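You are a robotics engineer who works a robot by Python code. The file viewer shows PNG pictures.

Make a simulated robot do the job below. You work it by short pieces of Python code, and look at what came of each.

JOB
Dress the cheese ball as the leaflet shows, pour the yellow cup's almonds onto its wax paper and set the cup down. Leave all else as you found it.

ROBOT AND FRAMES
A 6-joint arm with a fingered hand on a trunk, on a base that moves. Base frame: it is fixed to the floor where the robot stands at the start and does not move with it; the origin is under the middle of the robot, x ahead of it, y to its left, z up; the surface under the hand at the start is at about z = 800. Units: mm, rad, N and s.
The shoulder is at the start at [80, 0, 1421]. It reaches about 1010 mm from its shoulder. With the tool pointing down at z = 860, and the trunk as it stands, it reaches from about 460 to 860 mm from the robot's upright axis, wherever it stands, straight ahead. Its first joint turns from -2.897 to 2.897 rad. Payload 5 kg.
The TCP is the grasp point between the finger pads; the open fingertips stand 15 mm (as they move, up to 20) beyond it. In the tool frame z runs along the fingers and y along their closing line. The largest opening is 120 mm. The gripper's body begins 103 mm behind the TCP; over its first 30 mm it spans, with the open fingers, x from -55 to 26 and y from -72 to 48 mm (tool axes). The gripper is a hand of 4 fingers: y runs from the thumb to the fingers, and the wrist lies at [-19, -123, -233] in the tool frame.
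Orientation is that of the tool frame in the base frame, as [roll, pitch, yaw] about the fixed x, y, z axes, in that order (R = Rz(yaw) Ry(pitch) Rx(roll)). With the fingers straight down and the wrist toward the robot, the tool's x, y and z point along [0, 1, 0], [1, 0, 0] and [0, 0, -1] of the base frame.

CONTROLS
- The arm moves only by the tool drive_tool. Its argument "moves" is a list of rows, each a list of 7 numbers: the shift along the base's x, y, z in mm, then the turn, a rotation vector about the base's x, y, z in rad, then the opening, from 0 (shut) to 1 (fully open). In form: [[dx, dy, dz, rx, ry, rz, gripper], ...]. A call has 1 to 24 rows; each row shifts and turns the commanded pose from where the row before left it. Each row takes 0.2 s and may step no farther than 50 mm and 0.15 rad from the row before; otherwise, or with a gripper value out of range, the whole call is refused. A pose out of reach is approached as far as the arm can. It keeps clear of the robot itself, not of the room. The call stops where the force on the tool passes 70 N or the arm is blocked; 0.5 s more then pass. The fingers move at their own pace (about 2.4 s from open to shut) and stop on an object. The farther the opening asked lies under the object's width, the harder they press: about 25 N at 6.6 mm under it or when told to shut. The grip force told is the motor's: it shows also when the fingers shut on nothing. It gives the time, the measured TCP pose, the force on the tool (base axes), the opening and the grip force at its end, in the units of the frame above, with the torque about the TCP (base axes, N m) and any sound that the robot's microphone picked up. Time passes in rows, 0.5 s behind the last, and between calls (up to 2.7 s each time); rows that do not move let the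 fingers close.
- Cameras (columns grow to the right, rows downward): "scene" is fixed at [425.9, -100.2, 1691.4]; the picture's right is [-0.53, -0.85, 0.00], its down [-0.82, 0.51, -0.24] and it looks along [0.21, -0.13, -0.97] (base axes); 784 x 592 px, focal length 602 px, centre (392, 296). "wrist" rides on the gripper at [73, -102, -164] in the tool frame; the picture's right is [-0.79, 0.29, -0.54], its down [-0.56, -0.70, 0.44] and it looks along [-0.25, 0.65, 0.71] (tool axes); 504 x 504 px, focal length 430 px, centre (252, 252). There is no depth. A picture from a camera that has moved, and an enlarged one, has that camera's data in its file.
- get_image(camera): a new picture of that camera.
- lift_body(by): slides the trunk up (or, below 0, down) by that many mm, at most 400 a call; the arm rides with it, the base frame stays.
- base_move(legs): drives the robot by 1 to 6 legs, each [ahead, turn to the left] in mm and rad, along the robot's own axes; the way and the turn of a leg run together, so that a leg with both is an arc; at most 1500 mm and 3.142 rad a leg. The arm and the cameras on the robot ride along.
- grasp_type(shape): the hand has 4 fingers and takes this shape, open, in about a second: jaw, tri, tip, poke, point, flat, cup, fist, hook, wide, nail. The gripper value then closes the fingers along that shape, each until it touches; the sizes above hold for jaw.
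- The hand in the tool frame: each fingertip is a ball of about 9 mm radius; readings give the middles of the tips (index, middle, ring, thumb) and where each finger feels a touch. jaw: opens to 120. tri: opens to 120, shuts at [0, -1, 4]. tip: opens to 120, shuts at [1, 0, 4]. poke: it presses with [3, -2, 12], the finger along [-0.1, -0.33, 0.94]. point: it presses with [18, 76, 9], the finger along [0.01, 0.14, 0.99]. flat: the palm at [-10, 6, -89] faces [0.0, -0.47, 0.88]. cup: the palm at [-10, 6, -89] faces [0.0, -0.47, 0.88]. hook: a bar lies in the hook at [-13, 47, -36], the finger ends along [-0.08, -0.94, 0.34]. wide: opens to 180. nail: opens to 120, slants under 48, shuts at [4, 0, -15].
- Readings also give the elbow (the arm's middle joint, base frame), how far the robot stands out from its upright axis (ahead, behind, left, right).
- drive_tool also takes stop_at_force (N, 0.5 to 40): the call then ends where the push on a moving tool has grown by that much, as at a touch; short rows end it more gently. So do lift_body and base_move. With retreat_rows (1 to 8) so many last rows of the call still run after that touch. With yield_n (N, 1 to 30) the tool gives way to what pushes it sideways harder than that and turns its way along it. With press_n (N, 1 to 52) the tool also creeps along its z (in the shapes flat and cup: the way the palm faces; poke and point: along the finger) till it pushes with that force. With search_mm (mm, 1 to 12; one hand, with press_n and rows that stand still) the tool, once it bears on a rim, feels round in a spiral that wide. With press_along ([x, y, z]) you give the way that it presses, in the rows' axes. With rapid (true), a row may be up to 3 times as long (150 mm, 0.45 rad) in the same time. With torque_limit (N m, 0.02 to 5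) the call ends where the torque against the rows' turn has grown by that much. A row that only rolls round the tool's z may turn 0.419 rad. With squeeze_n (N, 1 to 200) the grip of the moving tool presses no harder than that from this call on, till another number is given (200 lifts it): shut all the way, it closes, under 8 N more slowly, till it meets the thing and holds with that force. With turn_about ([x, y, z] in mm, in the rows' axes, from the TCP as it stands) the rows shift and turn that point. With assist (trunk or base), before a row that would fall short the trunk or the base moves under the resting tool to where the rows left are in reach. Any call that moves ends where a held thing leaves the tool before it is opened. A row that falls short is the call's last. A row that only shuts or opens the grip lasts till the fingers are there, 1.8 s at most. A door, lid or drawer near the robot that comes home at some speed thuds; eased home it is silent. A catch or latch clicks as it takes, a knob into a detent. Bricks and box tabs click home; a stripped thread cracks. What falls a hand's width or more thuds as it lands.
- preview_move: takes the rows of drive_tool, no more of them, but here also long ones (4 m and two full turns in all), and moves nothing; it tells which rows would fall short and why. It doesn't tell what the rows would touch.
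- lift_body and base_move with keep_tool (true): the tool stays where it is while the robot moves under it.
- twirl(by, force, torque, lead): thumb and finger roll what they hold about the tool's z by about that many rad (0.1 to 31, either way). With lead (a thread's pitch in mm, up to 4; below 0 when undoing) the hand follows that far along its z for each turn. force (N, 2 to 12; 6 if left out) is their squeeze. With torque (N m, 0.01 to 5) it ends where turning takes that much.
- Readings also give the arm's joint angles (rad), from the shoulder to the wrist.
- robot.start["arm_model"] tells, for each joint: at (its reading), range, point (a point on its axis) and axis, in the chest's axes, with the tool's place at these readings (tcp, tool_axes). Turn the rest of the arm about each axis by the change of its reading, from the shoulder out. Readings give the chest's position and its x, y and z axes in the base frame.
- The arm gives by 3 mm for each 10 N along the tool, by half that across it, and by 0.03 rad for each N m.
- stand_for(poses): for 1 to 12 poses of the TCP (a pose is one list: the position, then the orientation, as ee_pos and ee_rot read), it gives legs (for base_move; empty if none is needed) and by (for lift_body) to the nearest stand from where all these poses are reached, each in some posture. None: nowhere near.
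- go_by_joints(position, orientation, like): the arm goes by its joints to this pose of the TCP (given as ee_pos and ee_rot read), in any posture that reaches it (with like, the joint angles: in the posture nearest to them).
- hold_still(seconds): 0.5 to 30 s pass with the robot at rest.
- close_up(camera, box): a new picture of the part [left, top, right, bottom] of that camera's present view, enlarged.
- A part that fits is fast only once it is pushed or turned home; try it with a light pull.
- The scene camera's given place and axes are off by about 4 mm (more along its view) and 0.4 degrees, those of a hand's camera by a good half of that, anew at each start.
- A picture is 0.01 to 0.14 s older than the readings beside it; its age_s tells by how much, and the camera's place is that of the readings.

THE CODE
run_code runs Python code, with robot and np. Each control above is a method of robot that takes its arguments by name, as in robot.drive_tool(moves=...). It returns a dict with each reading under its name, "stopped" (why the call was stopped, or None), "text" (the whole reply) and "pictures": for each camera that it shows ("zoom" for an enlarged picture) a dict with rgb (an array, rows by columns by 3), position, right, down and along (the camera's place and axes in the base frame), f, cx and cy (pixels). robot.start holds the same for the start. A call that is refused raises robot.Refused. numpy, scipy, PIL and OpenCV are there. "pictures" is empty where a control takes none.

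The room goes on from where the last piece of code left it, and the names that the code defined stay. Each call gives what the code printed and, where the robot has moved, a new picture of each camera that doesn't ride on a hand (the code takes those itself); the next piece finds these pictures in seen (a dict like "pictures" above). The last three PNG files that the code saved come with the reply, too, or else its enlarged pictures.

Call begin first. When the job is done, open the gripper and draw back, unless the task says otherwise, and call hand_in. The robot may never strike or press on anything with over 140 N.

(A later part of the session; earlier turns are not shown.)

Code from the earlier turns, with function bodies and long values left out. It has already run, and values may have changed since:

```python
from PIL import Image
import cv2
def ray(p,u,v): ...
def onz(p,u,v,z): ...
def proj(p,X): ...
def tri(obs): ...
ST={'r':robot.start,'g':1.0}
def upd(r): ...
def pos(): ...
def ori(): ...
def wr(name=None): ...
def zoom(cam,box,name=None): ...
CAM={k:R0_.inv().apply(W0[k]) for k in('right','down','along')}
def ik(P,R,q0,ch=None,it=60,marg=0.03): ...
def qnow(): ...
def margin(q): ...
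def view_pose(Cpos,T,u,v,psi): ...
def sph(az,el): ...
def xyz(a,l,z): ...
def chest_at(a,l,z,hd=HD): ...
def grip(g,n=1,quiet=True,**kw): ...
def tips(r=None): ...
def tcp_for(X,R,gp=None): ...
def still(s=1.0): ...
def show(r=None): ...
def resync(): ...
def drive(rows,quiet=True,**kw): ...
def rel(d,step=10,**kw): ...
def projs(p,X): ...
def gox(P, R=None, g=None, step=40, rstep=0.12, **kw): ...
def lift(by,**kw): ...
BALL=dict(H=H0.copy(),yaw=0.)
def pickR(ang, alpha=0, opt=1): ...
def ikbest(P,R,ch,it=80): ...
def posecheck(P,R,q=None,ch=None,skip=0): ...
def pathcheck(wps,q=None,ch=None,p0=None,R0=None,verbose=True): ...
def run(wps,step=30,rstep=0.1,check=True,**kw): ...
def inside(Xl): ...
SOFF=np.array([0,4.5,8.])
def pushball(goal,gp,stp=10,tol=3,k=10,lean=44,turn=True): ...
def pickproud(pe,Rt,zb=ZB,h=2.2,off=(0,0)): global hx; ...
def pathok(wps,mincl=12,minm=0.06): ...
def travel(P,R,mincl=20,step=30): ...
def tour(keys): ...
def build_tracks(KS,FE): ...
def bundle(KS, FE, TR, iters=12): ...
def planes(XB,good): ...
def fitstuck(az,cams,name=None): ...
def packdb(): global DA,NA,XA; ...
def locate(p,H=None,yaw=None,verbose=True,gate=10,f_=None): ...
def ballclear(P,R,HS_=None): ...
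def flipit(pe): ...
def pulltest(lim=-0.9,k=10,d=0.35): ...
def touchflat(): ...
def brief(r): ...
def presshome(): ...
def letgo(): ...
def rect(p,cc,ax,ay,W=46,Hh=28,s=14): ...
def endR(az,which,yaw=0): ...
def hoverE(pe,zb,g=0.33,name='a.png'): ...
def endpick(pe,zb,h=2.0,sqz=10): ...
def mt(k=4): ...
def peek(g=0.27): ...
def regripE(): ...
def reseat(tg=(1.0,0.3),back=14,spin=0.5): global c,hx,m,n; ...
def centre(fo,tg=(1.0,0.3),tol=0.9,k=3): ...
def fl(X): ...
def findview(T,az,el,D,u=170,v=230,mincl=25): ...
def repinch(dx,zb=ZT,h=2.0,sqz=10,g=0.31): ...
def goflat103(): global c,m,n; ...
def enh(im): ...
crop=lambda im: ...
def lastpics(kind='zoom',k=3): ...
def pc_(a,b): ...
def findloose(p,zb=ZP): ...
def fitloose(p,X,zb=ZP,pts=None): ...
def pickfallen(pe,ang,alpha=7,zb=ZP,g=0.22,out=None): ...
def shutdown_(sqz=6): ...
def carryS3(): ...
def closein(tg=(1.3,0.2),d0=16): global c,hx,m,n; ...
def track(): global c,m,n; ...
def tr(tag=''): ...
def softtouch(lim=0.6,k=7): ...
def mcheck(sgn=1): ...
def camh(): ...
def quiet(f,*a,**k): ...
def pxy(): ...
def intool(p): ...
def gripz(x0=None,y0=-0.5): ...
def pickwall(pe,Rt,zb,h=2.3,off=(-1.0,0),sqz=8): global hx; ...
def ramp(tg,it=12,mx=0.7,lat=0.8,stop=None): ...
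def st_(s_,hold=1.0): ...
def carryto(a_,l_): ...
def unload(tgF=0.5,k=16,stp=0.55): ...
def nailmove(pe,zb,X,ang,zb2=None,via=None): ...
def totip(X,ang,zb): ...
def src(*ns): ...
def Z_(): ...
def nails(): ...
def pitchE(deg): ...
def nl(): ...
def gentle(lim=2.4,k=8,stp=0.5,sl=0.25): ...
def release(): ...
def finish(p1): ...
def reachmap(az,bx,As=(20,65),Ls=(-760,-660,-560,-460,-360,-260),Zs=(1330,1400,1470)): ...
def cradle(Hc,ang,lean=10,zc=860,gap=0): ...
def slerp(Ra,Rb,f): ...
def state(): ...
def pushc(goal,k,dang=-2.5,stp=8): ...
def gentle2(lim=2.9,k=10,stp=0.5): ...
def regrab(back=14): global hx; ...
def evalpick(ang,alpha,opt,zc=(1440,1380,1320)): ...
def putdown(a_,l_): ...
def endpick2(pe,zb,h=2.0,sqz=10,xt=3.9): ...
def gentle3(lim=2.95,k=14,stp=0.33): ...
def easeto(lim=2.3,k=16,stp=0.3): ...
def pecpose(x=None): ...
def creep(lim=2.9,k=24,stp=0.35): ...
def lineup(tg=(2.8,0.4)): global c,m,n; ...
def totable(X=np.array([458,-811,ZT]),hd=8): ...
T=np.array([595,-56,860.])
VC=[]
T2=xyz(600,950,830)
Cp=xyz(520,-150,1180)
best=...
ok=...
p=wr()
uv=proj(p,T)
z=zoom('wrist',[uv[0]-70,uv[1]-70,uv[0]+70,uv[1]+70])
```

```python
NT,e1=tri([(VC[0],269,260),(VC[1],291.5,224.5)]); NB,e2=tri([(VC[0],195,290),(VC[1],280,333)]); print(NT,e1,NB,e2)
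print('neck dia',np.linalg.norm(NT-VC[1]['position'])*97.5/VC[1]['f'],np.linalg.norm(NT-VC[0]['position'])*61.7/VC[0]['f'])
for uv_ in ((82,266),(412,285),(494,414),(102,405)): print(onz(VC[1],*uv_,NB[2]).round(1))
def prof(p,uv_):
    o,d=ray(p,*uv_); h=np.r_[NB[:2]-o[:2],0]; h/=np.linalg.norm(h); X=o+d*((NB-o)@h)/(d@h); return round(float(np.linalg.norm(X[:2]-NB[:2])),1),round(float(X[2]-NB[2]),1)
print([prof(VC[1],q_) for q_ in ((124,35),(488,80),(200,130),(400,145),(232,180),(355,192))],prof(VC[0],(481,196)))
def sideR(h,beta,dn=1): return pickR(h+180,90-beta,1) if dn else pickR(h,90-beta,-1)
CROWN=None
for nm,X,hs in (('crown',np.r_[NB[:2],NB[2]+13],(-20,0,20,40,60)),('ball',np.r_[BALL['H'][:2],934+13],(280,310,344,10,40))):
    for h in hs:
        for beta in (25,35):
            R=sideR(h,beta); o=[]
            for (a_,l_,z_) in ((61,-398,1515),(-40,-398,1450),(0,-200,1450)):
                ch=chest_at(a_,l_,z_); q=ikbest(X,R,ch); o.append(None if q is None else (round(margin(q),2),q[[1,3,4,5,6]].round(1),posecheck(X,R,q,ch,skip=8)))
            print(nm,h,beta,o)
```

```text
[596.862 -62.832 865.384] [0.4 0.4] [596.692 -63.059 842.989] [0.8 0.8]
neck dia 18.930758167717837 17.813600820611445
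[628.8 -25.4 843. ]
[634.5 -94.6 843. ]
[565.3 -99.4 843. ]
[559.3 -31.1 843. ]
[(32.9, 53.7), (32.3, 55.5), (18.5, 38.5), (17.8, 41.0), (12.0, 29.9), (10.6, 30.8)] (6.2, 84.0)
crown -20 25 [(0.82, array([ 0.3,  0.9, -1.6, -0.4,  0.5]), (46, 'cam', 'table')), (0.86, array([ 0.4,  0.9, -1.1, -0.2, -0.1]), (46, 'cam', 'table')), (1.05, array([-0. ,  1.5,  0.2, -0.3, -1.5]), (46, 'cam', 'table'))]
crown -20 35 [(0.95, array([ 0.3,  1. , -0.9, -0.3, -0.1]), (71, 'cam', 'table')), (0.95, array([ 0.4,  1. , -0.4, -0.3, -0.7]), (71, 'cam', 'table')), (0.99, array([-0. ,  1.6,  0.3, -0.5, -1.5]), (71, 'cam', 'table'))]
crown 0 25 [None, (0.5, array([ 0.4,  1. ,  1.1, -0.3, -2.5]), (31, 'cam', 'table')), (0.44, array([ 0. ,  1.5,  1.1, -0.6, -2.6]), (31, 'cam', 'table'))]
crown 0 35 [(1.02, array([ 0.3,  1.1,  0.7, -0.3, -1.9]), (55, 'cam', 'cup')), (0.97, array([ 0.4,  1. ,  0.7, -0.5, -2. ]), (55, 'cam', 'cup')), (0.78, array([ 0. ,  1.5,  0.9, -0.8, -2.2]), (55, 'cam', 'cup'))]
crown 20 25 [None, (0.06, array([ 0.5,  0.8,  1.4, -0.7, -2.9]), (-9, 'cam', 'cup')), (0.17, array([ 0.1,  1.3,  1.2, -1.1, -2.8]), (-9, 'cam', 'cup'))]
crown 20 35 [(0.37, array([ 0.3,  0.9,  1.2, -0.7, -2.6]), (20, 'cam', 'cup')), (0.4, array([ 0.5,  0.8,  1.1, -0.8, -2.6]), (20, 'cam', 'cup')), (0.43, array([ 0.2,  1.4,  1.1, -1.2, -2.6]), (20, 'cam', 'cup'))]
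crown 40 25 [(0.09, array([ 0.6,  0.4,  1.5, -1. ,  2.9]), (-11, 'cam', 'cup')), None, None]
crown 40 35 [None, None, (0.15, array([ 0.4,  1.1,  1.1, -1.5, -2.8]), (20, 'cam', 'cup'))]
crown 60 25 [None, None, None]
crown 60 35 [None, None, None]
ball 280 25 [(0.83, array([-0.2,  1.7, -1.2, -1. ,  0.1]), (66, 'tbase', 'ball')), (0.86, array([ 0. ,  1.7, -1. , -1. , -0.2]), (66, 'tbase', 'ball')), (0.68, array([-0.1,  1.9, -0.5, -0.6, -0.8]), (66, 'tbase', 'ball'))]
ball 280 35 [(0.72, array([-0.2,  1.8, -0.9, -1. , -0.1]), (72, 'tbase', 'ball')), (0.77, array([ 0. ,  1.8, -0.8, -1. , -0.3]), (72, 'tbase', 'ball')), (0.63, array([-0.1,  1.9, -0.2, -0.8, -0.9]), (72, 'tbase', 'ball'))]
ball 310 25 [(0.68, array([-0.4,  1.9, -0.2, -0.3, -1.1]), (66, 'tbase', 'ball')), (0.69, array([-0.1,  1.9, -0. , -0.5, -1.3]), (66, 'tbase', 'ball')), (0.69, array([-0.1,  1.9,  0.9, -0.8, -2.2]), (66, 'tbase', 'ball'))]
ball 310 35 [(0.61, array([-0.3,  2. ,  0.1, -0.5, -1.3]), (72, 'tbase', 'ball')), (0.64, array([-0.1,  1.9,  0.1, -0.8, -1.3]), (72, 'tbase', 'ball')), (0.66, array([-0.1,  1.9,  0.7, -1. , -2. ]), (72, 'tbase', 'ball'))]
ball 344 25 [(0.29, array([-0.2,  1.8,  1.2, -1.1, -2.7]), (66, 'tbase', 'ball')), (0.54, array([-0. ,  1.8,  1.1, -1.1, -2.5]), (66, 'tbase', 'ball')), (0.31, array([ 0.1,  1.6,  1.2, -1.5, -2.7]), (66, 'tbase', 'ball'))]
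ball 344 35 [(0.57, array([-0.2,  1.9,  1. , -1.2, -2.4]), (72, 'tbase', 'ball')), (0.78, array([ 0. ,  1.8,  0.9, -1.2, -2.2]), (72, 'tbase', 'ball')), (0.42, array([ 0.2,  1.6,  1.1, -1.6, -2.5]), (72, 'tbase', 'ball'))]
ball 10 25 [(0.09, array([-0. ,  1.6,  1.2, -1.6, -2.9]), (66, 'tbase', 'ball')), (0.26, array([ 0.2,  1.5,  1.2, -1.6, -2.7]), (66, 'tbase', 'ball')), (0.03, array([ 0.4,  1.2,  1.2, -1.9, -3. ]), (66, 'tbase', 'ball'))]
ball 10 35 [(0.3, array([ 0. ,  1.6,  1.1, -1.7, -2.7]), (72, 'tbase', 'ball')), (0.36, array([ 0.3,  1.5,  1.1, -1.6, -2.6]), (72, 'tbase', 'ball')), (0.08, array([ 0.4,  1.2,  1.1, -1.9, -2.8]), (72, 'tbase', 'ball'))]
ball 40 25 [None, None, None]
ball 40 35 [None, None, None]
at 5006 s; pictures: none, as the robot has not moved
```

```python
for nm,X,hs in (('crown',np.r_[NB[:2],NB[2]+13],(-80,-65,-50,-35)),('ball',np.r_[BALL['H'][:2],934+13],(250,265,280,295))):
    for h in hs:
        for beta in (22,):
            R=sideR(h,beta); o=[]
            for (a_,l_,z_) in ((61,-398,1460),(61,-398,1380),(61,-398,1300)):
                ch=chest_at(a_,l_,z_); q=ikbest(X,R,ch); o.append(None if q is None else (round(margin(q),2),q[[0,1,3,4,5,6]].round(1),posecheck(X,R,q,ch,skip=8)))
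            print(nm,h,beta,o)
r=rel([-30,0,60],step=20); r=upd(robot.grasp_type(shape='tip')); resync(); ST['g']=1.0
for g_ in (0.5,0.35,0.15): r=grip(g_,n=5); print(r['opening'],r['fingertips'])
wr('a.png')
```

```text
crown -80 22 [None, None, None]
crown -65 22 [None, (0.34, array([-1.2,  0.8,  0.4, -1.4, -1.3,  0.6]), (45, 'cam', 'table')), (0.62, array([-1.2,  0.7,  0.9, -1.3, -1.4,  0.2]), (45, 'cam', 'table'))]
crown -50 22 [(0.34, array([-1.2,  0.7,  0.4, -1.5, -1. ,  0.7]), (53, 'cam', 'table')), (0.92, array([-1.2,  0.5,  1. , -1.3, -1.1,  0.2]), (53, 'cam', 'table')), (0.84, array([-1.2,  0.5,  1.2, -1.2, -1.2, -0.1]), (53, 'cam', 'table'))]
crown -35 22 [(0.86, array([-1.1,  0.4,  0.9, -1.4, -0.7,  0.3]), (51, 'cam', 'table')), (1.19, array([-1.1,  0.3,  1.2, -1.2, -0.8, -0. ]), (51, 'cam', 'table')), (1.08, array([-1.1,  0.3,  1.5, -1. , -0.9, -0.3]), (51, 'cam', 'table'))]
ball 250 22 [(0.43, array([-0.6,  0.1,  1.6, -1.3, -1.6,  0.1]), (64, 'tbase', 'ball')), (0.36, array([-0.6,  0.1,  1.8, -1.3, -1.6, -0.1]), (64, 'tbase', 'ball')), (0.29, array([-0.6,  0.2,  1.9, -1.3, -1.7, -0.3]), (64, 'tbase', 'ball'))]
ball 265 22 [(0.66, array([-0.6, -0. ,  1.7, -1.2, -1.3,  0. ]), (64, 'tbase', 'ball')), (0.58, array([-0.6, -0. ,  1.9, -1.2, -1.4, -0.2]), (64, 'tbase', 'ball')), (0.45, array([-0.6,  0. ,  2.1, -1.2, -1.5, -0.4]), (64, 'tbase', 'ball'))]
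ball 280 22 [(0.69, array([-0.5, -0.2,  1.9, -1.1, -1. , -0.1]), (64, 'tbase', 'ball')), (0.48, array([-0.5, -0.2,  2.1, -1. , -1.2, -0.3]), (64, 'tbase', 'ball')), (0.3, array([-0.5, -0.1,  2.3, -1. , -1.3, -0.5]), (64, 'tbase', 'ball'))]
ball 295 22 [(0.59, array([-0.4, -0.3,  2. , -1. , -0.7, -0.3]), (64, 'tbase', 'ball')), (0.37, array([-0.4, -0.3,  2.2, -0.8, -0.8, -0.6]), (64, 'tbase', 'ball')), (0.18, array([-0.4, -0.2,  2.4, -0.6, -1.1, -0.8]), (64, 'tbase', 'ball'))]
60.4 [[0.5, 38.2, 5.7], [-11.3, -4.3, -55.2], [-33.6, -9.2, -65.3], [0.0, -40.4, 4.2]]
40.5 [[-0.5, 30.1, 4.7], [-10.5, -5.3, -55.2], [-33.6, -9.2, -65.3], [0.0, -31.4, 3.8]]
16.0 [[0.9, 18.2, 5.3], [-11.2, -4.1, -54.9], [-32.9, -9.0, -65.8], [0.1, -19.3, 3.9]]
at 5014 s; pictures: scene, a.png
```

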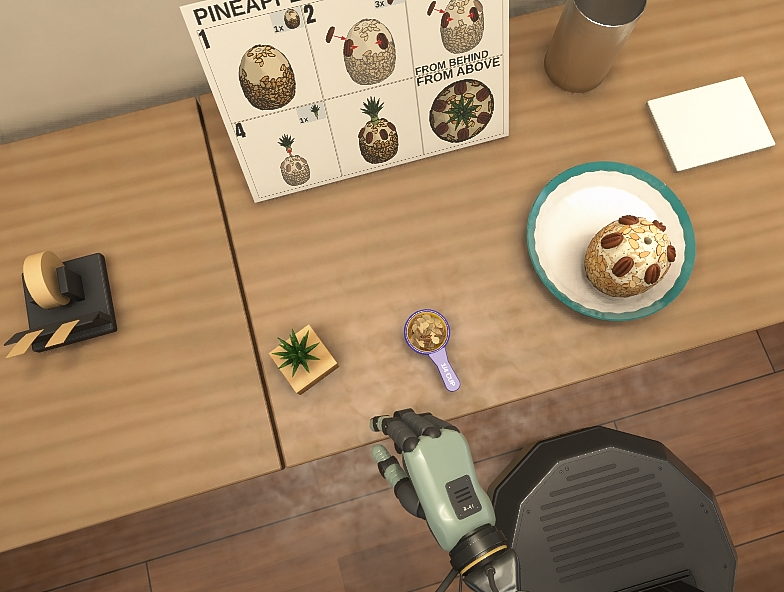

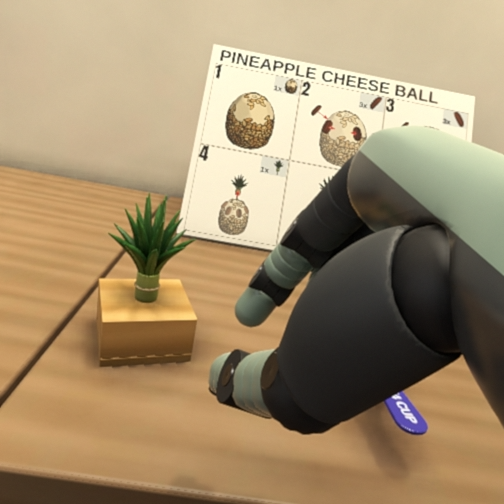

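```python
CROWN=(NB[:2].copy(),48,930); GT=np.array([0.3,-0.5,4.5]); grip(0.42)
HC=-38; RC=sideR(HC,24); XG=np.r_[NB[:2],856.5]
Ppre=tcp_for(XG-sph(HC,0)*95+[0,0,12],RC,GT)
wps=[(np.array([450,-80,950.]),pickR(80,10,-1)),(np.array([470,-20,950.]),pickR(135,15,1)),(Ppre+[0,0,40],RC)]
print(pathcheck(wps))
```

```text
wp [450. -80. 950.] ok True margin 0.65 minJ2 -0.04 jump 0.19 (61, 'iDIP', 'crown') [-1.1   0.12  0.    1.74 -0.44 -1.36  1.02]
 wp [470. -20. 950.] ok True margin 0.67 minJ2 0.13 jump 0.10 (56, 'iDIP', 'crown') [-1.1   0.25  0.    1.58 -0.24 -1.18 -0.05]
 wp [519.  -2. 911.] ok True margin 0.80 minJ2 0.25 jump 0.15 (71, 'iDIP', 'crown') [-1.35  0.43  0.    0.84 -1.37 -0.97  0.41]
True
at 5019 s; pictures: scene
```

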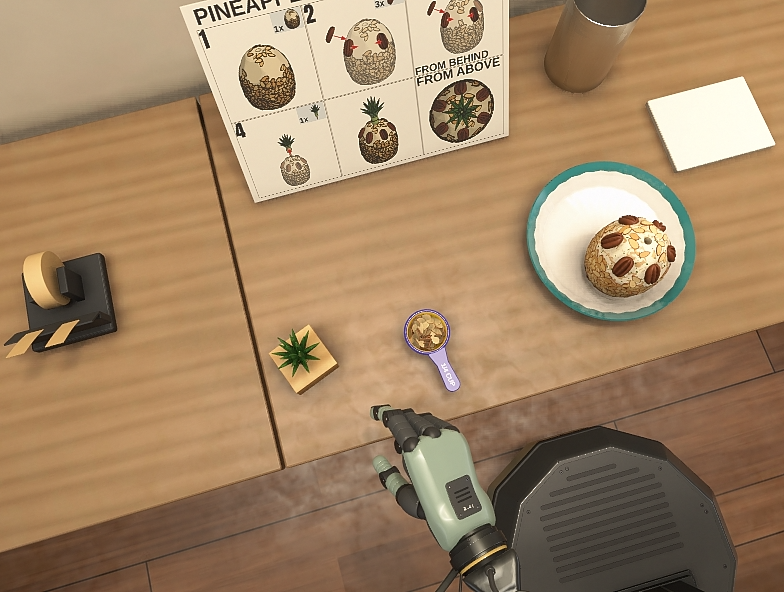

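```python
run(wps,step=20,rstep=0.09,check=False); lift(1390-ST['r']['chest position'][2],keep_tool=True)
run([(Ppre,RC)],step=10); r=gox(tcp_for(XG-sph(HC,0)*45+[0,0,4],RC,GT),RC,step=8); r=still(0.6); show(); print(qnow())
def crownview(name='a.png',X0=None):
    X0=NB if X0 is None else X0
    p=wr(); uv=proj(p,X0+[0,0,12]); z=zoom('wrist',[uv[0]-90,uv[1]-90,uv[0]+90,uv[1]+90]); im=z['rgb'].copy()
    th=np.linspace(0,2*np.pi,40)
    for h_ in (0,22.4):
        pts=projs(z,np.c_[X0[0]+9.2*np.cos(th),X0[1]+9.2*np.sin(th),X0[2]+h_+0*th]); cv2.polylines(im,[(pts*16).astype(np.int32)],True,(255,0,0),1,cv2.LINE_AA,4)
    Image.fromarray(np.hstack([p['rgb'],im])).save(name); return z
z=crownview()
```

```text
chest z 1390.6 None
 wp [519.  -2. 871.] ok True margin 0.93 minJ2 0.35 jump 0.07 (66, 'iDIP', 'table') [-1.35  0.36  0.    1.21 -1.19 -1.06  0.07]
[558.3, -31.8, 860.9] F [-0.05, 0.02, -0.18] op 45.9 gf 0.0 (array([ 0.1, 33.9,  4.6]), array([ -0.3, -35.1,   3.9])) touch None None
[-1.253  0.347  0.     1.199 -1.183 -0.96   0.052]
at 5033 s; pictures: scene, a.png
```

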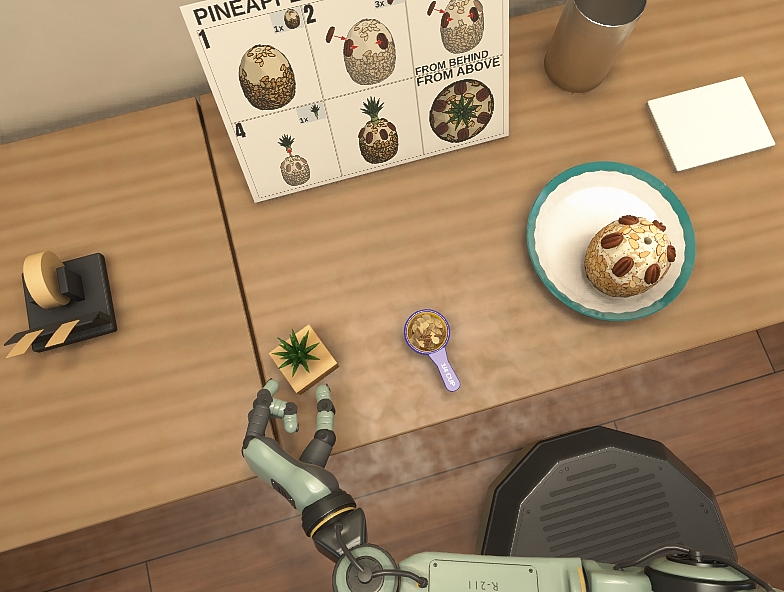

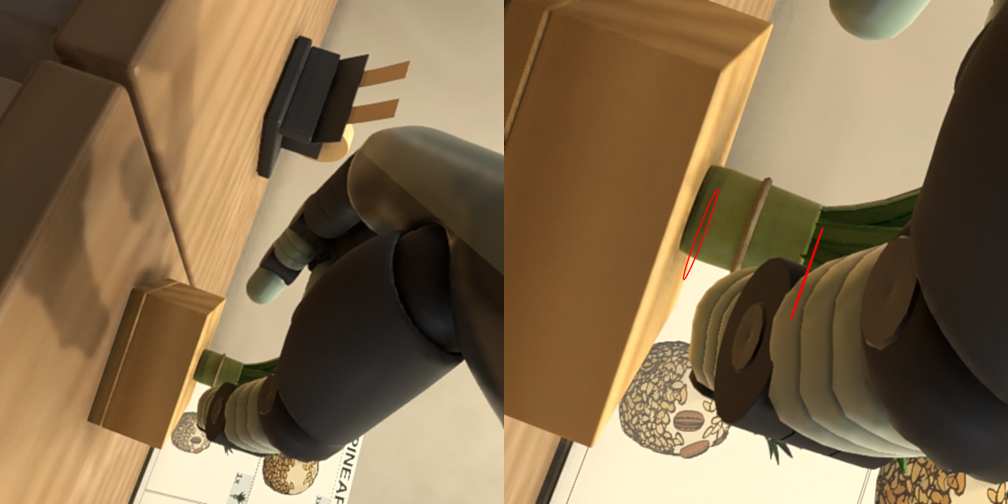

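```python
MT=np.array([CAM['right'],CAM['down'],CAM['along']]).T
def corr(p,b=(1.3,3.2,0)):
    Mw=np.array([p['right'],p['down'],p['along']]).T; Rw=Mw@MT.T; q=dict(p); q['position']=np.array(p['position'])-Rw@np.array(b); return q
VC.append(z); V=[corr(v_) for v_ in VC]
NT2,e1=tri([(V[0],269,260),(V[1],291.5,224.5),(V[2],307,250)]); NB2,e2=tri([(V[0],195,290),(V[1],280,333),(V[2],192,209)]); print(NT2,e1,NB2,e2)
print(tri([(VC[0],195,290),(VC[1],280,333),(VC[2],192,209)]))
zs_=zoom('scene',[240,310,360,400],'a.png'); print(onz(zs_,(299-240)/120*784,(352-310)/90*592,925),SOFF)
```

```text
[598.877 -62.749 863.936] [0.7 1.6 2.1] [598.903 -62.928 840.54 ] [0.2 0.7 0.8]
(array([597.728, -61.043, 841.718]), array([0.7, 2.5, 2.3]))
[588.695 -60.656 925.   ] [0.  4.5 8. ]
at 5033 s; pictures: a.png
```

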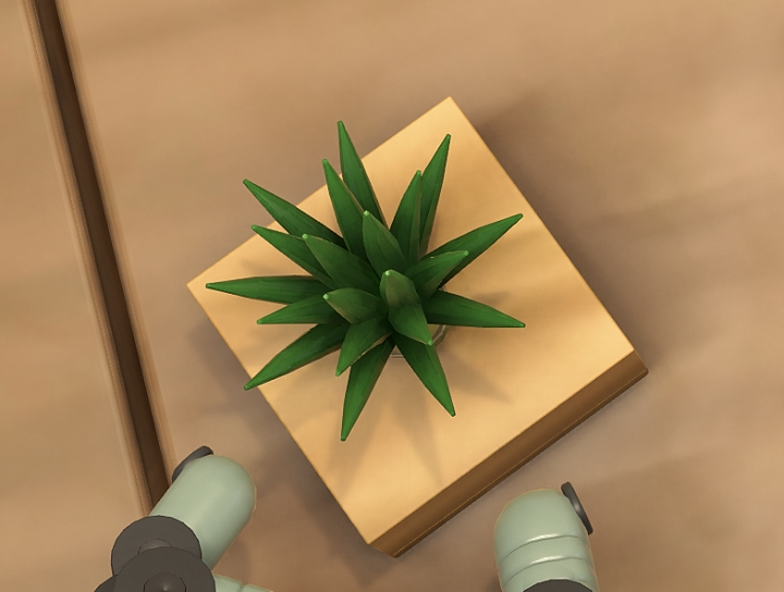

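```python
ti,tt=tips(); Wi,Wt=pos()+ori().apply(ti),pos()+ori().apply(tt)
bi=onz(zs_,222,488,Wi[2])-Wi; bt=onz(zs_,535,522,Wt[2])-Wt; print(bi,bt)
Bc=onz(zs_,410,320,840.5)-(bi+bt)/2; print('block centre',Bc,NB2)
NB=NB2.copy(); XG=np.r_[NB[:2],NB[2]+13.0]
r=gox(tcp_for(XG-sph(HC,0)*20+[0,0,1],RC,GT),RC,step=4); r=gox(tcp_for(XG-sph(HC,0)*0.5,RC,GT),RC,step=2.5); r=still(0.6); show()
z=crownview('b.png'); zs_=zoom('scene',[240,310,360,400],'a.png'); print(pos()+ori().apply(GT))
```

```text
[-0.705  1.833 -0.   ] [1.254 3.45  0.   ]
block centre [595.227 -58.74  840.5  ] [598.903 -62.928 840.54 ]
[595.5, -59.0, 854.6] F [-0.12, -0.16, 0.03] op 45.9 gf 0.0 (array([ 0.1, 33.9,  4.6]), array([ -0.3, -35.1,   3.9])) touch None None
[598.345 -61.846 852.502]
at 5037 s; pictures: scene, b.png, a.png
```

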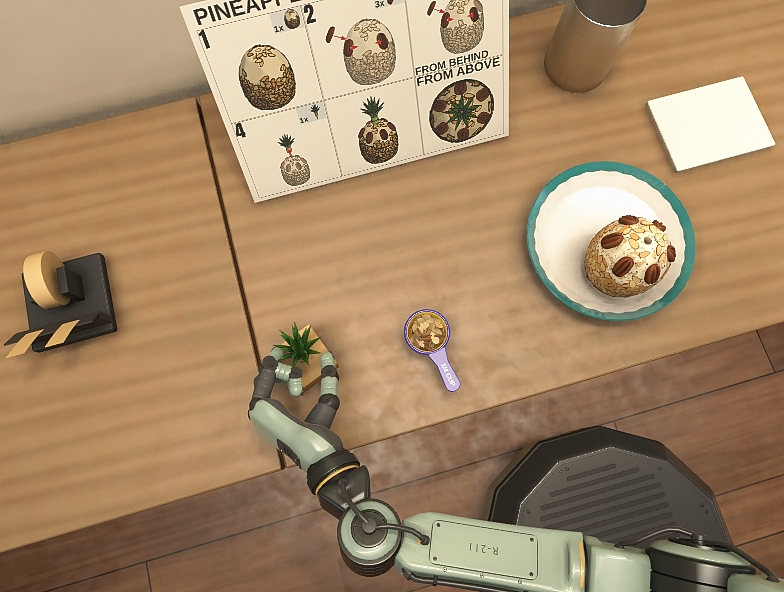

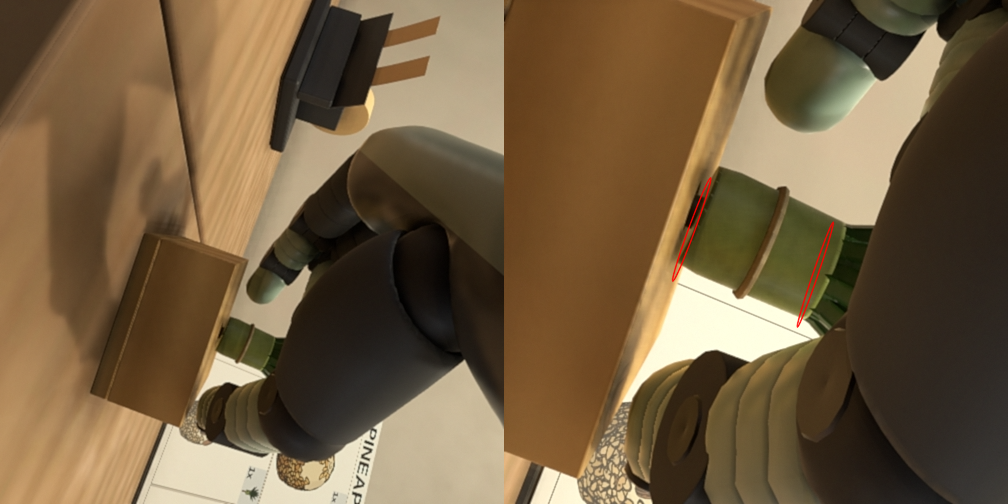

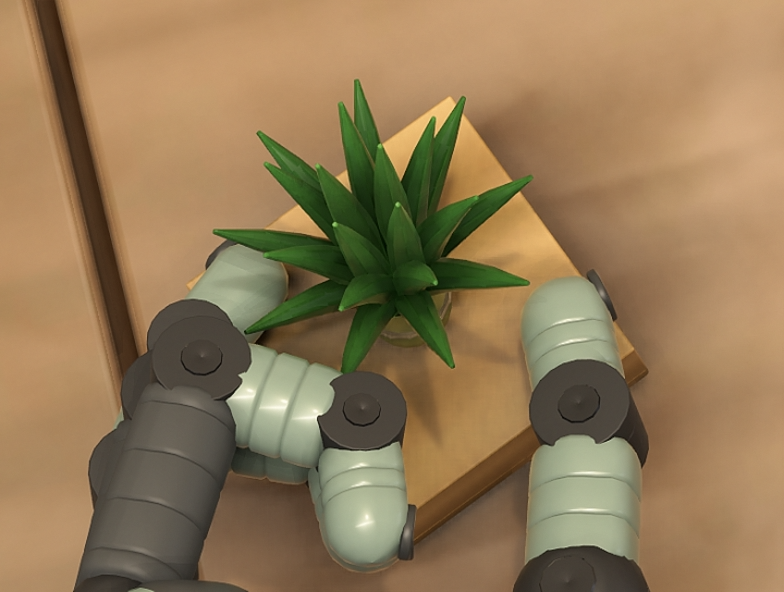

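```python
r=rel(-sph(HC,0)*16+[0,0,1],step=2); RC=sideR(HC,12)
r=gox(tcp_for(XG-sph(HC,0)*16+[0,0,1.5],RC,GT),RC,step=2,rstep=0.03); r=still(0.6); zs0=zoom('scene',[240,310,360,400])
print(posecheck(pos(),ori(),qnow(),skip=8),qnow())
r=gox(tcp_for(XG-sph(HC,0)*3+[0,0,1],RC,GT),RC,step=1.5); r=still(0.6); show()
z=crownview('b.png'); zs_=zoom('scene',[240,310,360,400]); Image.fromarray(np.hstack([zs0['rgb'],zs_['rgb']])).save('a.png'); print(pos()+ori().apply(GT))
```

```text
(51, 'tbase', 'crown') [-1.232  0.387  0.     0.986 -1.504 -0.927  0.251]
[592.2, -55.7, 854.1] F [0.11, 0.2, -0.04] op 45.9 gf 0.1 (array([ 0.1, 33.9,  4.6]), array([ -0.3, -35.1,   3.9])) touch None None
[595.301 -58.764 852.842]
at 5044 s; pictures: scene, b.png, a.png
```

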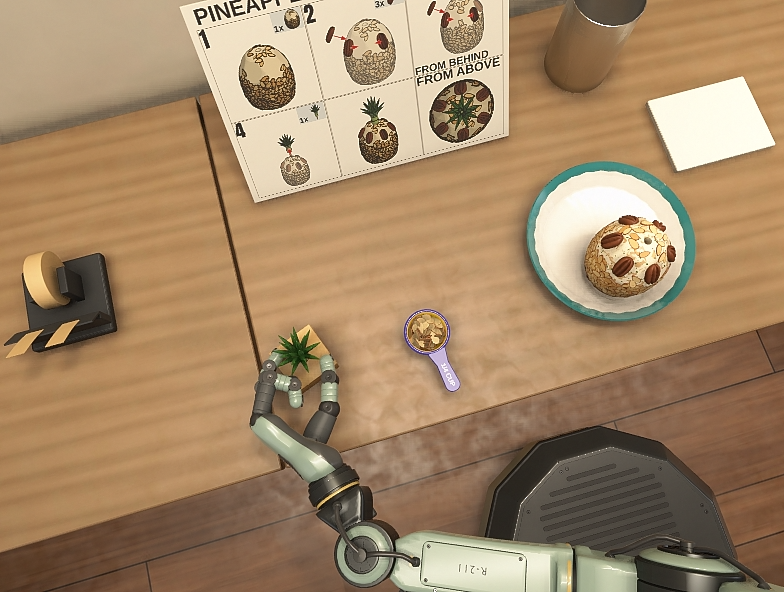

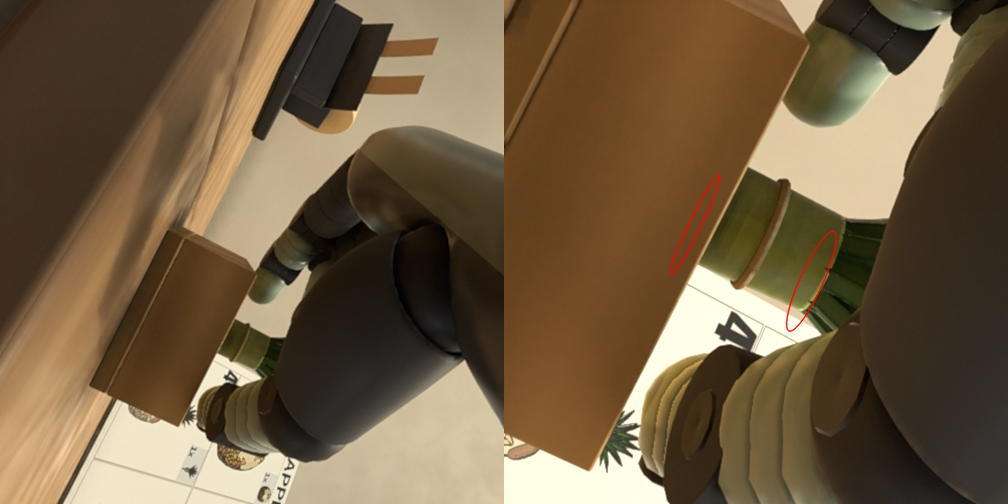

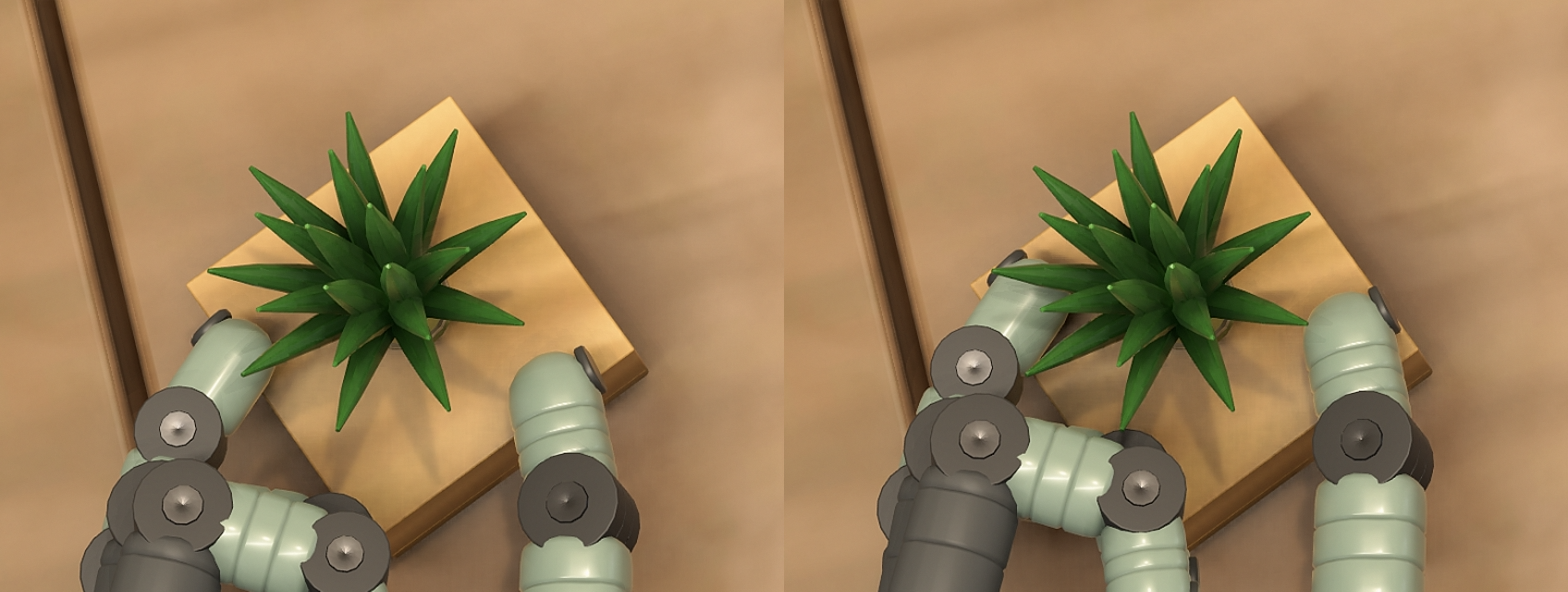

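```python
r=rel(sph(HC,0)*0.8+[0,0,0.8],step=1); r=drive([[0,0,0,0,0,0,0.0]]*8,squeeze_n=6); r=still(0.5); show()
r=drive([[0,0,0,0,0,0,0.0]]*4,squeeze_n=15); r=still(0.8); show()
assert 12<ST['r']['opening']<22
for i in range(9):
    r=drive([[0,0,1.5,0,0,0,0.0]]*3+[[0,0,0,0,0,0,0.0]]*3); Fm=np.array(r['mean force']); print(pos(),Fm,r['opening'],r['stopped'])
    if np.linalg.norm(Fm)>4 or r['stopped']: break
wr('a.png'); zoom('wrist',[130,220,330,420],'b.png'); show()
```

```text
[593.3, -58.2, 854.8] F [0.03, 0.56, 0.27] op 11.9 gf 5.7 (array([ 1.8, 14.2,  5.4]), array([ -0.3, -17.3,   2.8])) touch [[1.4, 8.2, 6.3], None, None, [-0.4, -10.0, 5.2]] None
[593.3, -58.2, 854.9] F [-0.15, 0.76, 0.97] op 9.6 gf 15.2 (array([ 1.8, 14.2,  5.4]), array([  0.2, -16.2,   2.7])) touch [[2.1, 7.9, 6.1], None, None, [0.2, -10.8, 4.8]] None
Traceback (most recent call last):
  File "code417", line 3, in <module>
    assert 12<ST['r']['opening']<22
           ^^^^^^^^^^^^^^^^^^^^^^^^
AssertionError
at 5050 s; pictures: scene
```

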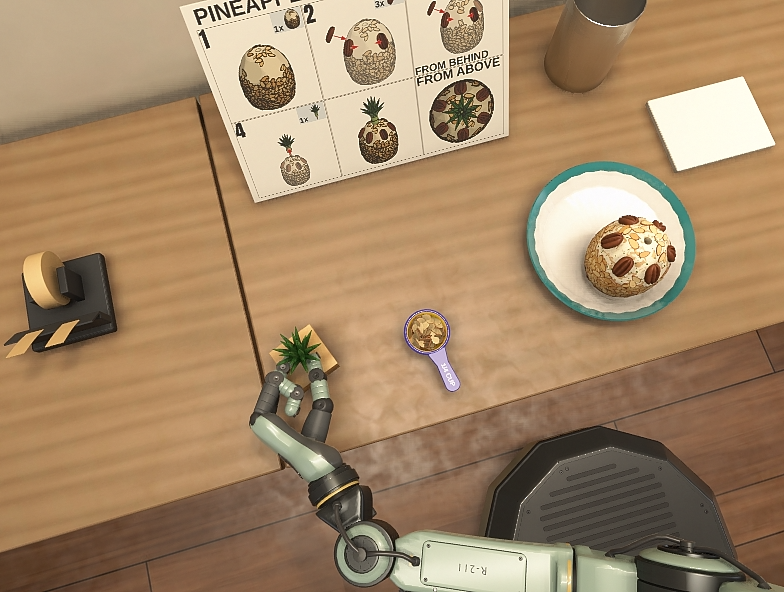

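```python
for i in range(9):
    r=drive([[0,0,1.5,0,0,0,0.0]]*3+[[0,0,0,0,0,0,0.0]]*3); Fm=np.array(r['mean force']); print(pos(),Fm,r['opening'],r['stopped'])
    if np.linalg.norm(Fm)>4 or r['stopped']: break
wr('a.png'); zoom('wrist',[130,220,330,420],'b.png'); show()
```

```text
[593.1 -56.5 859.8] [-0.02  0.    0.06] 9.5 None
[592.6 -57.3 863.4] [-0.17 -0.11 -0.13] 9.6 None
[592.6 -57.8 869.3] [0.03 0.22 0.16] 9.6 None
[593.  -58.6 873.2] [ 0.14 -0.14  0.03] 9.6 None
[593.  -57.7 877.6] [-0.1   0.22 -0.3 ] 9.6 None
[593.2 -57.6 881.7] [ 0.17  0.1  -0.14] 9.6 None
[593.3 -57.1 887.1] [-0.32 -0.15 -0.27] 9.6 None
[592.  -57.7 891. ] [ 0.09  0.19 -0.34] 9.6 None
[593.6 -57.9 896.1] [-0.05  0.05 -0.02] 9.6 None
[593.6, -57.9, 896.1] F [-0.05, 0.05, -0.02] op 9.6 gf 15.0 (array([ 1.8, 14.2,  5.4]), array([ -0.3, -16.7,   3.2])) touch [[1.6, 7.6, 6.1], None, None, [-0.2, -10.9, 5.4]] None
at 5062 s; pictures: scene, a.png, b.png
```

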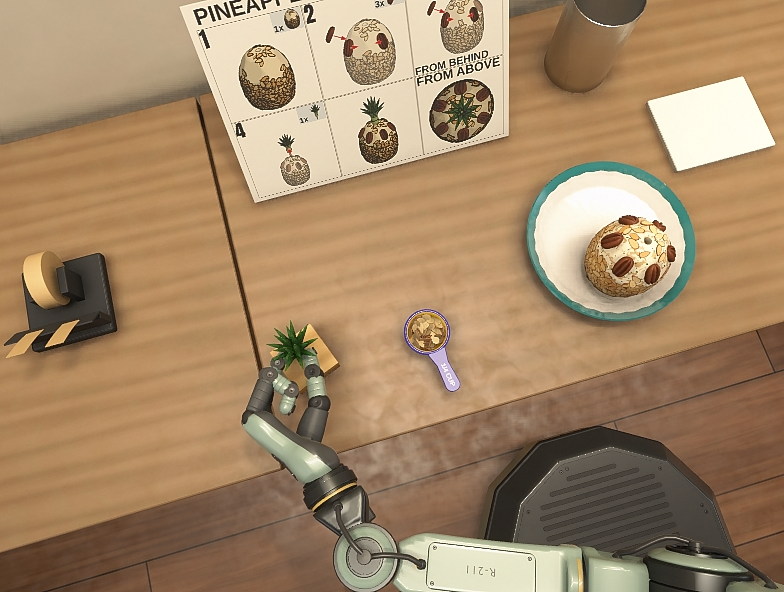

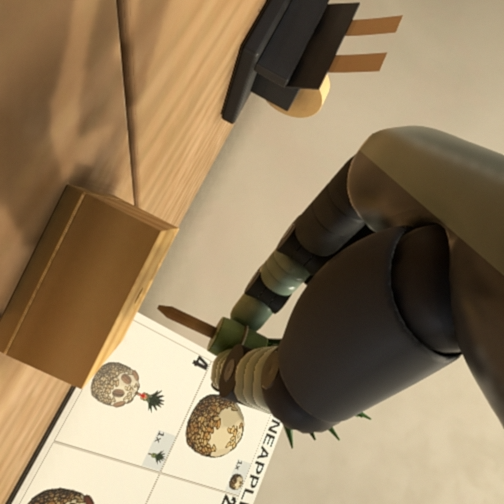

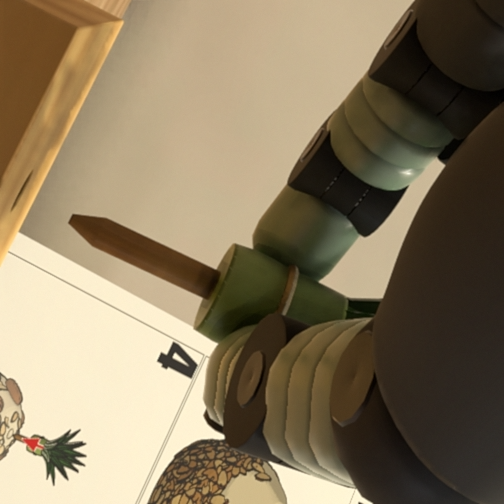

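```python
zc_=zoom('wrist',[130,220,330,420]); q_=intool(zc_); q_['position']=q_['position']-np.array([1.3,3.2,0])
NC=np.array([0.8,-1.6,5.6]); dn=ori().inv().apply([0,0,-1]); print('down in tool',dn)
print('pred tip',proj(q_,NC+dn*43),'pred base',proj(q_,NC+dn*13),'obs (72,218) (214,284)')
def onplane(uv_):
    o,d=ray(q_,*uv_); los=NC-o; los-=dn*(los@dn); los/=np.linalg.norm(los); return o+d*((NC-o)@los)/(d@los)
TIPc,BASEc=onplane((72,218)),onplane((214,284)); ax=(TIPc-BASEc); print(TIPc,BASEc,np.linalg.norm(ax),np.degrees(np.arccos(ax@dn/np.linalg.norm(ax))),(BASEc-NC)@dn)
CROWN=(NB[:2].copy(),50,843)
for h in (262,275,288):
    R=sideR(h,12); P=tcp_for(np.r_[BALL['H'][:2],932],R,BASEc)
    for z_ in (1520,1460,1400):
        ch=chest_at(61.5,-397.5,z_,np.radians(-16.6)); q=ikbest(P,R,ch); print(h,z_,None if q is None else (round(margin(q),2),q.round(2),posecheck(P,R,q,ch,skip=8)))
```

```text
down in tool [ 0.977 -0.003  0.214]
pred tip [ 65.563 207.679] pred base [210.04  277.341] obs (72,218) (214,284)
[40.792 -2.762 14.966] [12.216 -2.328  8.503] 29.301210788596567 0.7711988073589006 11.774693221611878
262 1520 (0.61, array([-0.66,  0.05,  0.  ,  1.33, -1.43, -1.39,  0.29]), (59, 'tbase', 'ball'))
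262 1460 (0.59, array([-0.66,  0.02,  0.  ,  1.55, -1.4 , -1.42,  0.11]), (59, 'tbase', 'ball'))
262 1400 (0.55, array([-0.66,  0.02,  0.  ,  1.73, -1.38, -1.45, -0.07]), (59, 'tbase', 'ball'))
275 1520 (0.85, array([-0.64, -0.09,  0.  ,  1.49, -1.46, -1.16,  0.25]), (59, 'tbase', 'ball'))
275 1460 (0.82, array([-0.64, -0.12,  0.  ,  1.7 , -1.39, -1.18,  0.06]), (59, 'tbase', 'ball'))
275 1400 (0.69, array([-0.64, -0.13,  0.  ,  1.88, -1.32, -1.22, -0.13]), (59, 'tbase', 'ball'))
288 1520 (0.93, array([-0.57, -0.23,  0.  ,  1.61, -1.51, -0.87,  0.23]), (59, 'tbase', 'ball'))
288 1460 (0.75, array([-0.57, -0.26,  0.  ,  1.81, -1.37, -0.89,  0.01]), (59, 'tbase', 'ball'))
288 1400 (0.57, array([-0.57, -0.26,  0.  ,  1.99, -1.24, -0.93, -0.21]), (59, 'tbase', 'ball'))
at 5062 s; pictures: 5761_zoom.png
```

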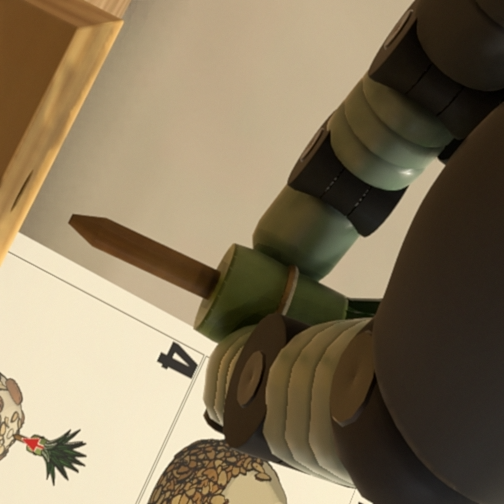

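```python
r=rel([0,0,25],step=8); lift(1485-ST['r']['chest position'][2]); show()
HB=270; RB=sideR(HB,12); Hh=BALL['H'].copy()
wps=[(np.array([530,-260,1015.]),sideR(296,12)),(tcp_for(np.r_[Hh[:2]+[0,50],975],RB,TIPc),RB),(tcp_for(np.r_[Hh[:2],958],RB,TIPc),RB)]
run(wps,step=16,rstep=0.05); r=still(0.8); show()
p=wr('a.png'); uv=proj(p,Hh-[0,0,20]); print(uv); z=zoom('wrist',[max(uv[0]-110,0),uv[1]-130,max(uv[0]-110,0)+260,uv[1]+130],'b.png'); x,ni=locate(z); print(x,ni)
```

```text
chest z 1482.9 None
[593.6, -58.1, 1014.5] F [0.6, -1.1, -0.2] op 9.6 gf 15.1 (array([ 1.8, 14.2,  5.4]), array([ -0.3, -16.7,   3.2])) touch [[1.8, 8.3, 6.0], None, None, [0.4, -10.0, 4.7]] None
 wp [ 530. -260. 1015.] ok True margin 0.71 minJ2 0.12 jump 0.05 (158, 'cam', 'cup') [-1.1   0.12  0.    1.56 -1.36 -1.29 -0.04]
 wp [ 475. -471. 1018.] ok True margin 0.58 minJ2 -0.02 jump 0.05 (98, 'iDIP', 'ball') [-0.79 -0.02  0.    1.74 -1.38 -1.43 -0.04]
 wp [ 475. -521. 1001.] ok True margin 0.62 minJ2 -0.07 jump 0.05 (65, 'tIP', 'ball') [-0.66 -0.07  0.    1.74 -1.37 -1.3  -0.02]
[474.2, -520.1, 1000.9] F [-0.07, -0.01, -0.07] op 9.6 gf 15.4 (array([ 1.6, 12. ,  5.3]), array([ -0.3, -16.7,   3.2])) touch [[2.2, 8.5, 5.2], None, None, [0.2, -9.3, 4.6]] None
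[ 68.047 269.008]
locate [ 473.6 -526.3  932.7    3.1] inliers 260 of 445 med 0.35
[ 473.555 -526.294  932.678    3.121] 260
at 5073 s; pictures: scene, a.png, b.png
```

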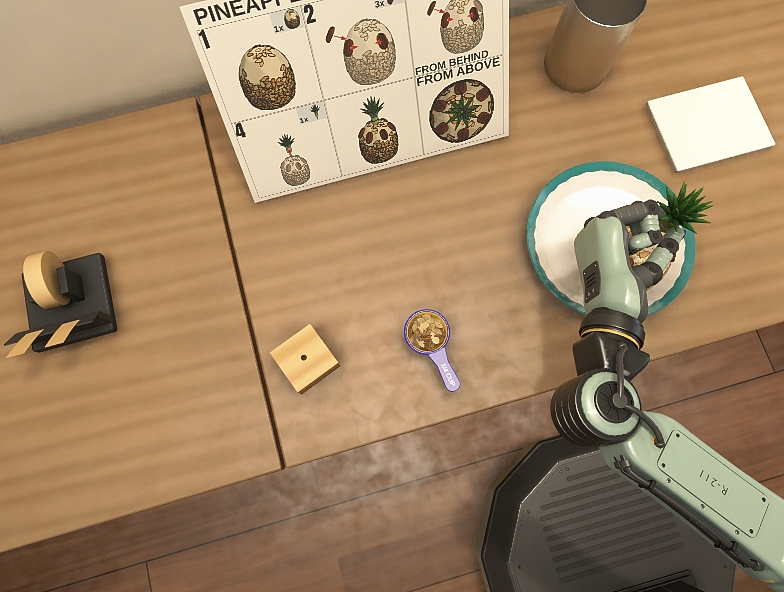

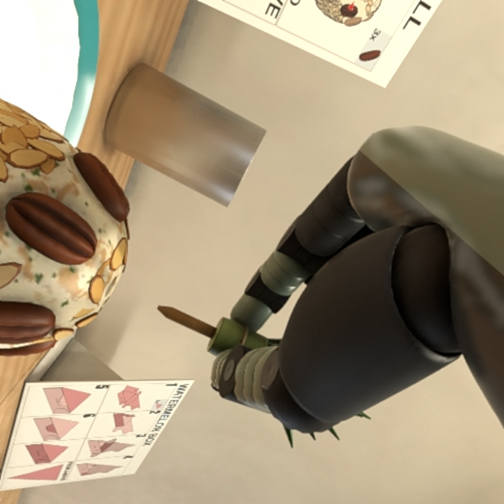

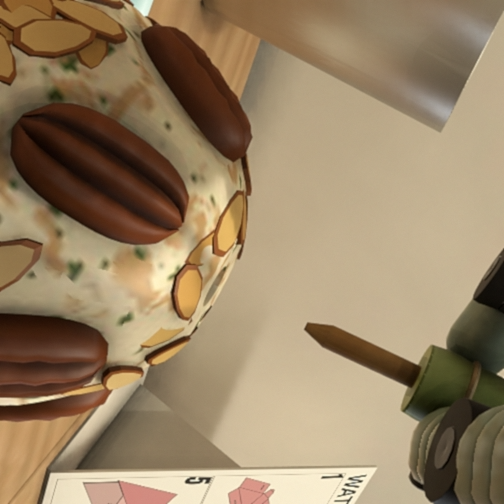

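```python
def tipoff(name=None,box=(0,150,260,410)):
    z=zoom('wrist',list(box)); x,ni=locate(z,verbose=False)
    Mw=np.array([z['right'],z['down'],z['along']]).T; Rw=Mw@MT.T
    Tw=z['position']+Rw@(TIPc+[1.3,3.2,0]-CAM['position']); d=Tw-x[:3]
    if name:
        im=z['rgb'].copy()
        for X_,col in ((x[:3],(255,0,0)),(Tw,(0,0,255)),(np.r_[Tw[:2],x[2]],(0,160,255))):
            uv=proj(z,X_); cv2.circle(im,(int(uv[0]*16),int(uv[1]*16)),32,col,1,cv2.LINE_AA,4)
        Image.fromarray(im).save(name)
    return d.round(1),ni
for zt in (12,5,3):
    d,ni=tipoff(); print(d,ni); r=gox(ST['C']+np.r_[-d[:2]*0.85,zt-d[2]],step=2); r=still(0.6)
print(tipoff('a.png')); zoom('wrist',[110,250,210,350],'b.png'); show()
```

```text
[ 1.2  0.5 23.4] 242
[ 0.3 -0.7 11.4] 282
[1.  0.2 5.9] 358
(array([-0.9, -0.4,  3.2]), np.int64(402))
[472.9, -520.3, 981.4] F [0.05, -0.03, -0.42] op 9.6 gf 15.1 (array([ 1.6, 12. ,  5.3]), array([  1.2, -16.9,   4.4])) touch [[1.7, 8.2, 6.5], None, None, [1.0, -9.6, 5.9]] None
at 5078 s; pictures: scene, a.png, b.png
```

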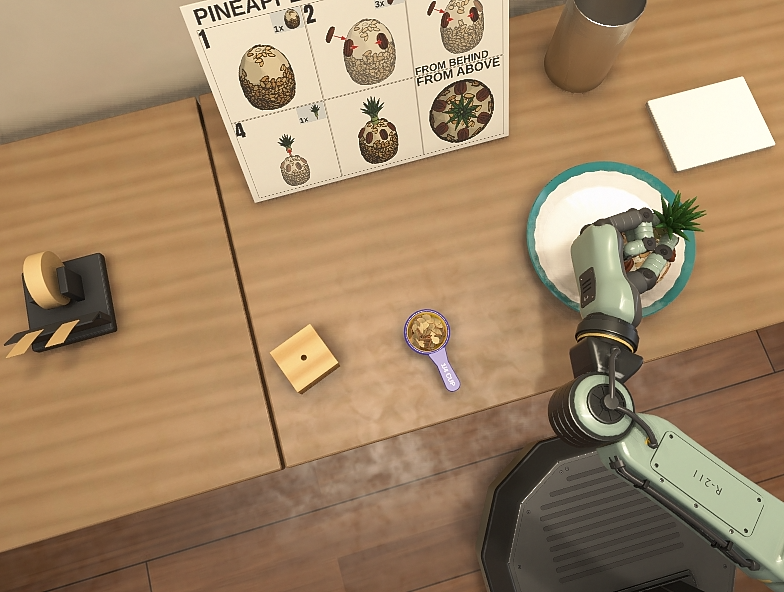

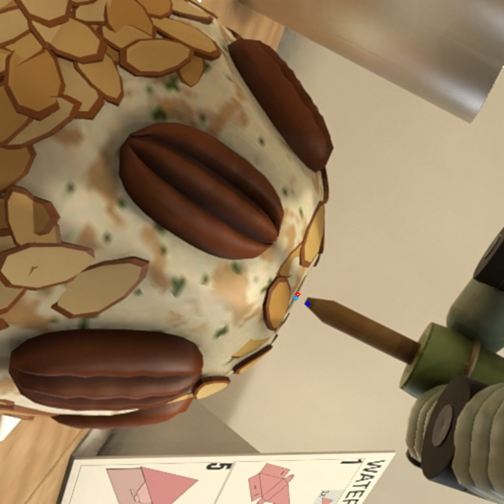

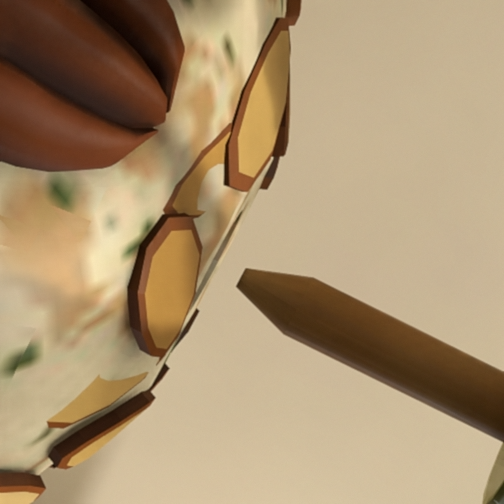

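```python
r=still(1.5); F0=np.array(r['mean force']); print('bias',F0)
def insert(k,stp=1.5,lim=3.0):
    Fm=np.array(ST['r']['mean force'])-F0
    for i in range(k):
        lat=np.clip(Fm[:2]/4,-.5,.5)*(np.abs(Fm[:2])>0.5)
        r=drive([[lat[0],lat[1],-stp,0,0,0,0.0]]+[[0,0,0,0,0,0,0.0]]*4); Fm=np.array(r['mean force'])-F0; d,ni=tipoff()
        print(i,d,ni,Fm.round(1),r['opening'],r['stopped'],[l_ for l_ in r['text'].split('\n') if 'sound' in l_ or 'click' in l_])
        if Fm[2]>lim or np.linalg.norm(Fm[:2])>2.5 or r['stopped']: break
insert(12); zoom('wrist',[110,230,270,390],'b.png')
```

```text
bias [-0.11  0.05 -0.11]
0 [-0.7 -0.5  2.1] 373 [ 0.2 -0.1  0.2] 9.6 None []
1 [-0.6 -0.3 -0. ] 421 [ 0.2  0.  -0.4] 9.6 None []
2 [-0.6 -0.3 -1.4] 412 [-0.2 -0.2 -0. ] 9.6 None []
3 [-0.8 -0.1 -2.3] 428 [ 0.   0.2 -0.3] 9.6 None []
4 [-0.7 -0.2 -4.5] 455 [-0.1  0.3 -0.5] 9.6 None []
5 [-1.3  0.5 -5.6] 513 [ 0.4  0.1 -0. ] 9.6 None []
6 [-1.1  0.4 -7.4] 445 [ 0.5 -0.1  0.2] 9.6 None []
7 [-0.8  0.4 -8.5] 472 [ 0.9 -0.2  0.4] 9.6 None []
8 [ -0.8   0.6 -10.6] 479 [ 0.6 -0.1 -0. ] 9.6 None []
9 [ -0.4   0.4 -11.8] 501 [ 0.8 -0.1 -0.1] 9.6 None []
10 [  0.1   1.  -13.8] 564 [ 0.2 -0.5  0. ] 9.6 None []
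11 [ -0.    1.  -14.9] 488 [ 0.  -0.4  0.3] 9.6 None []
at 5093 s; pictures: scene, b.png
```

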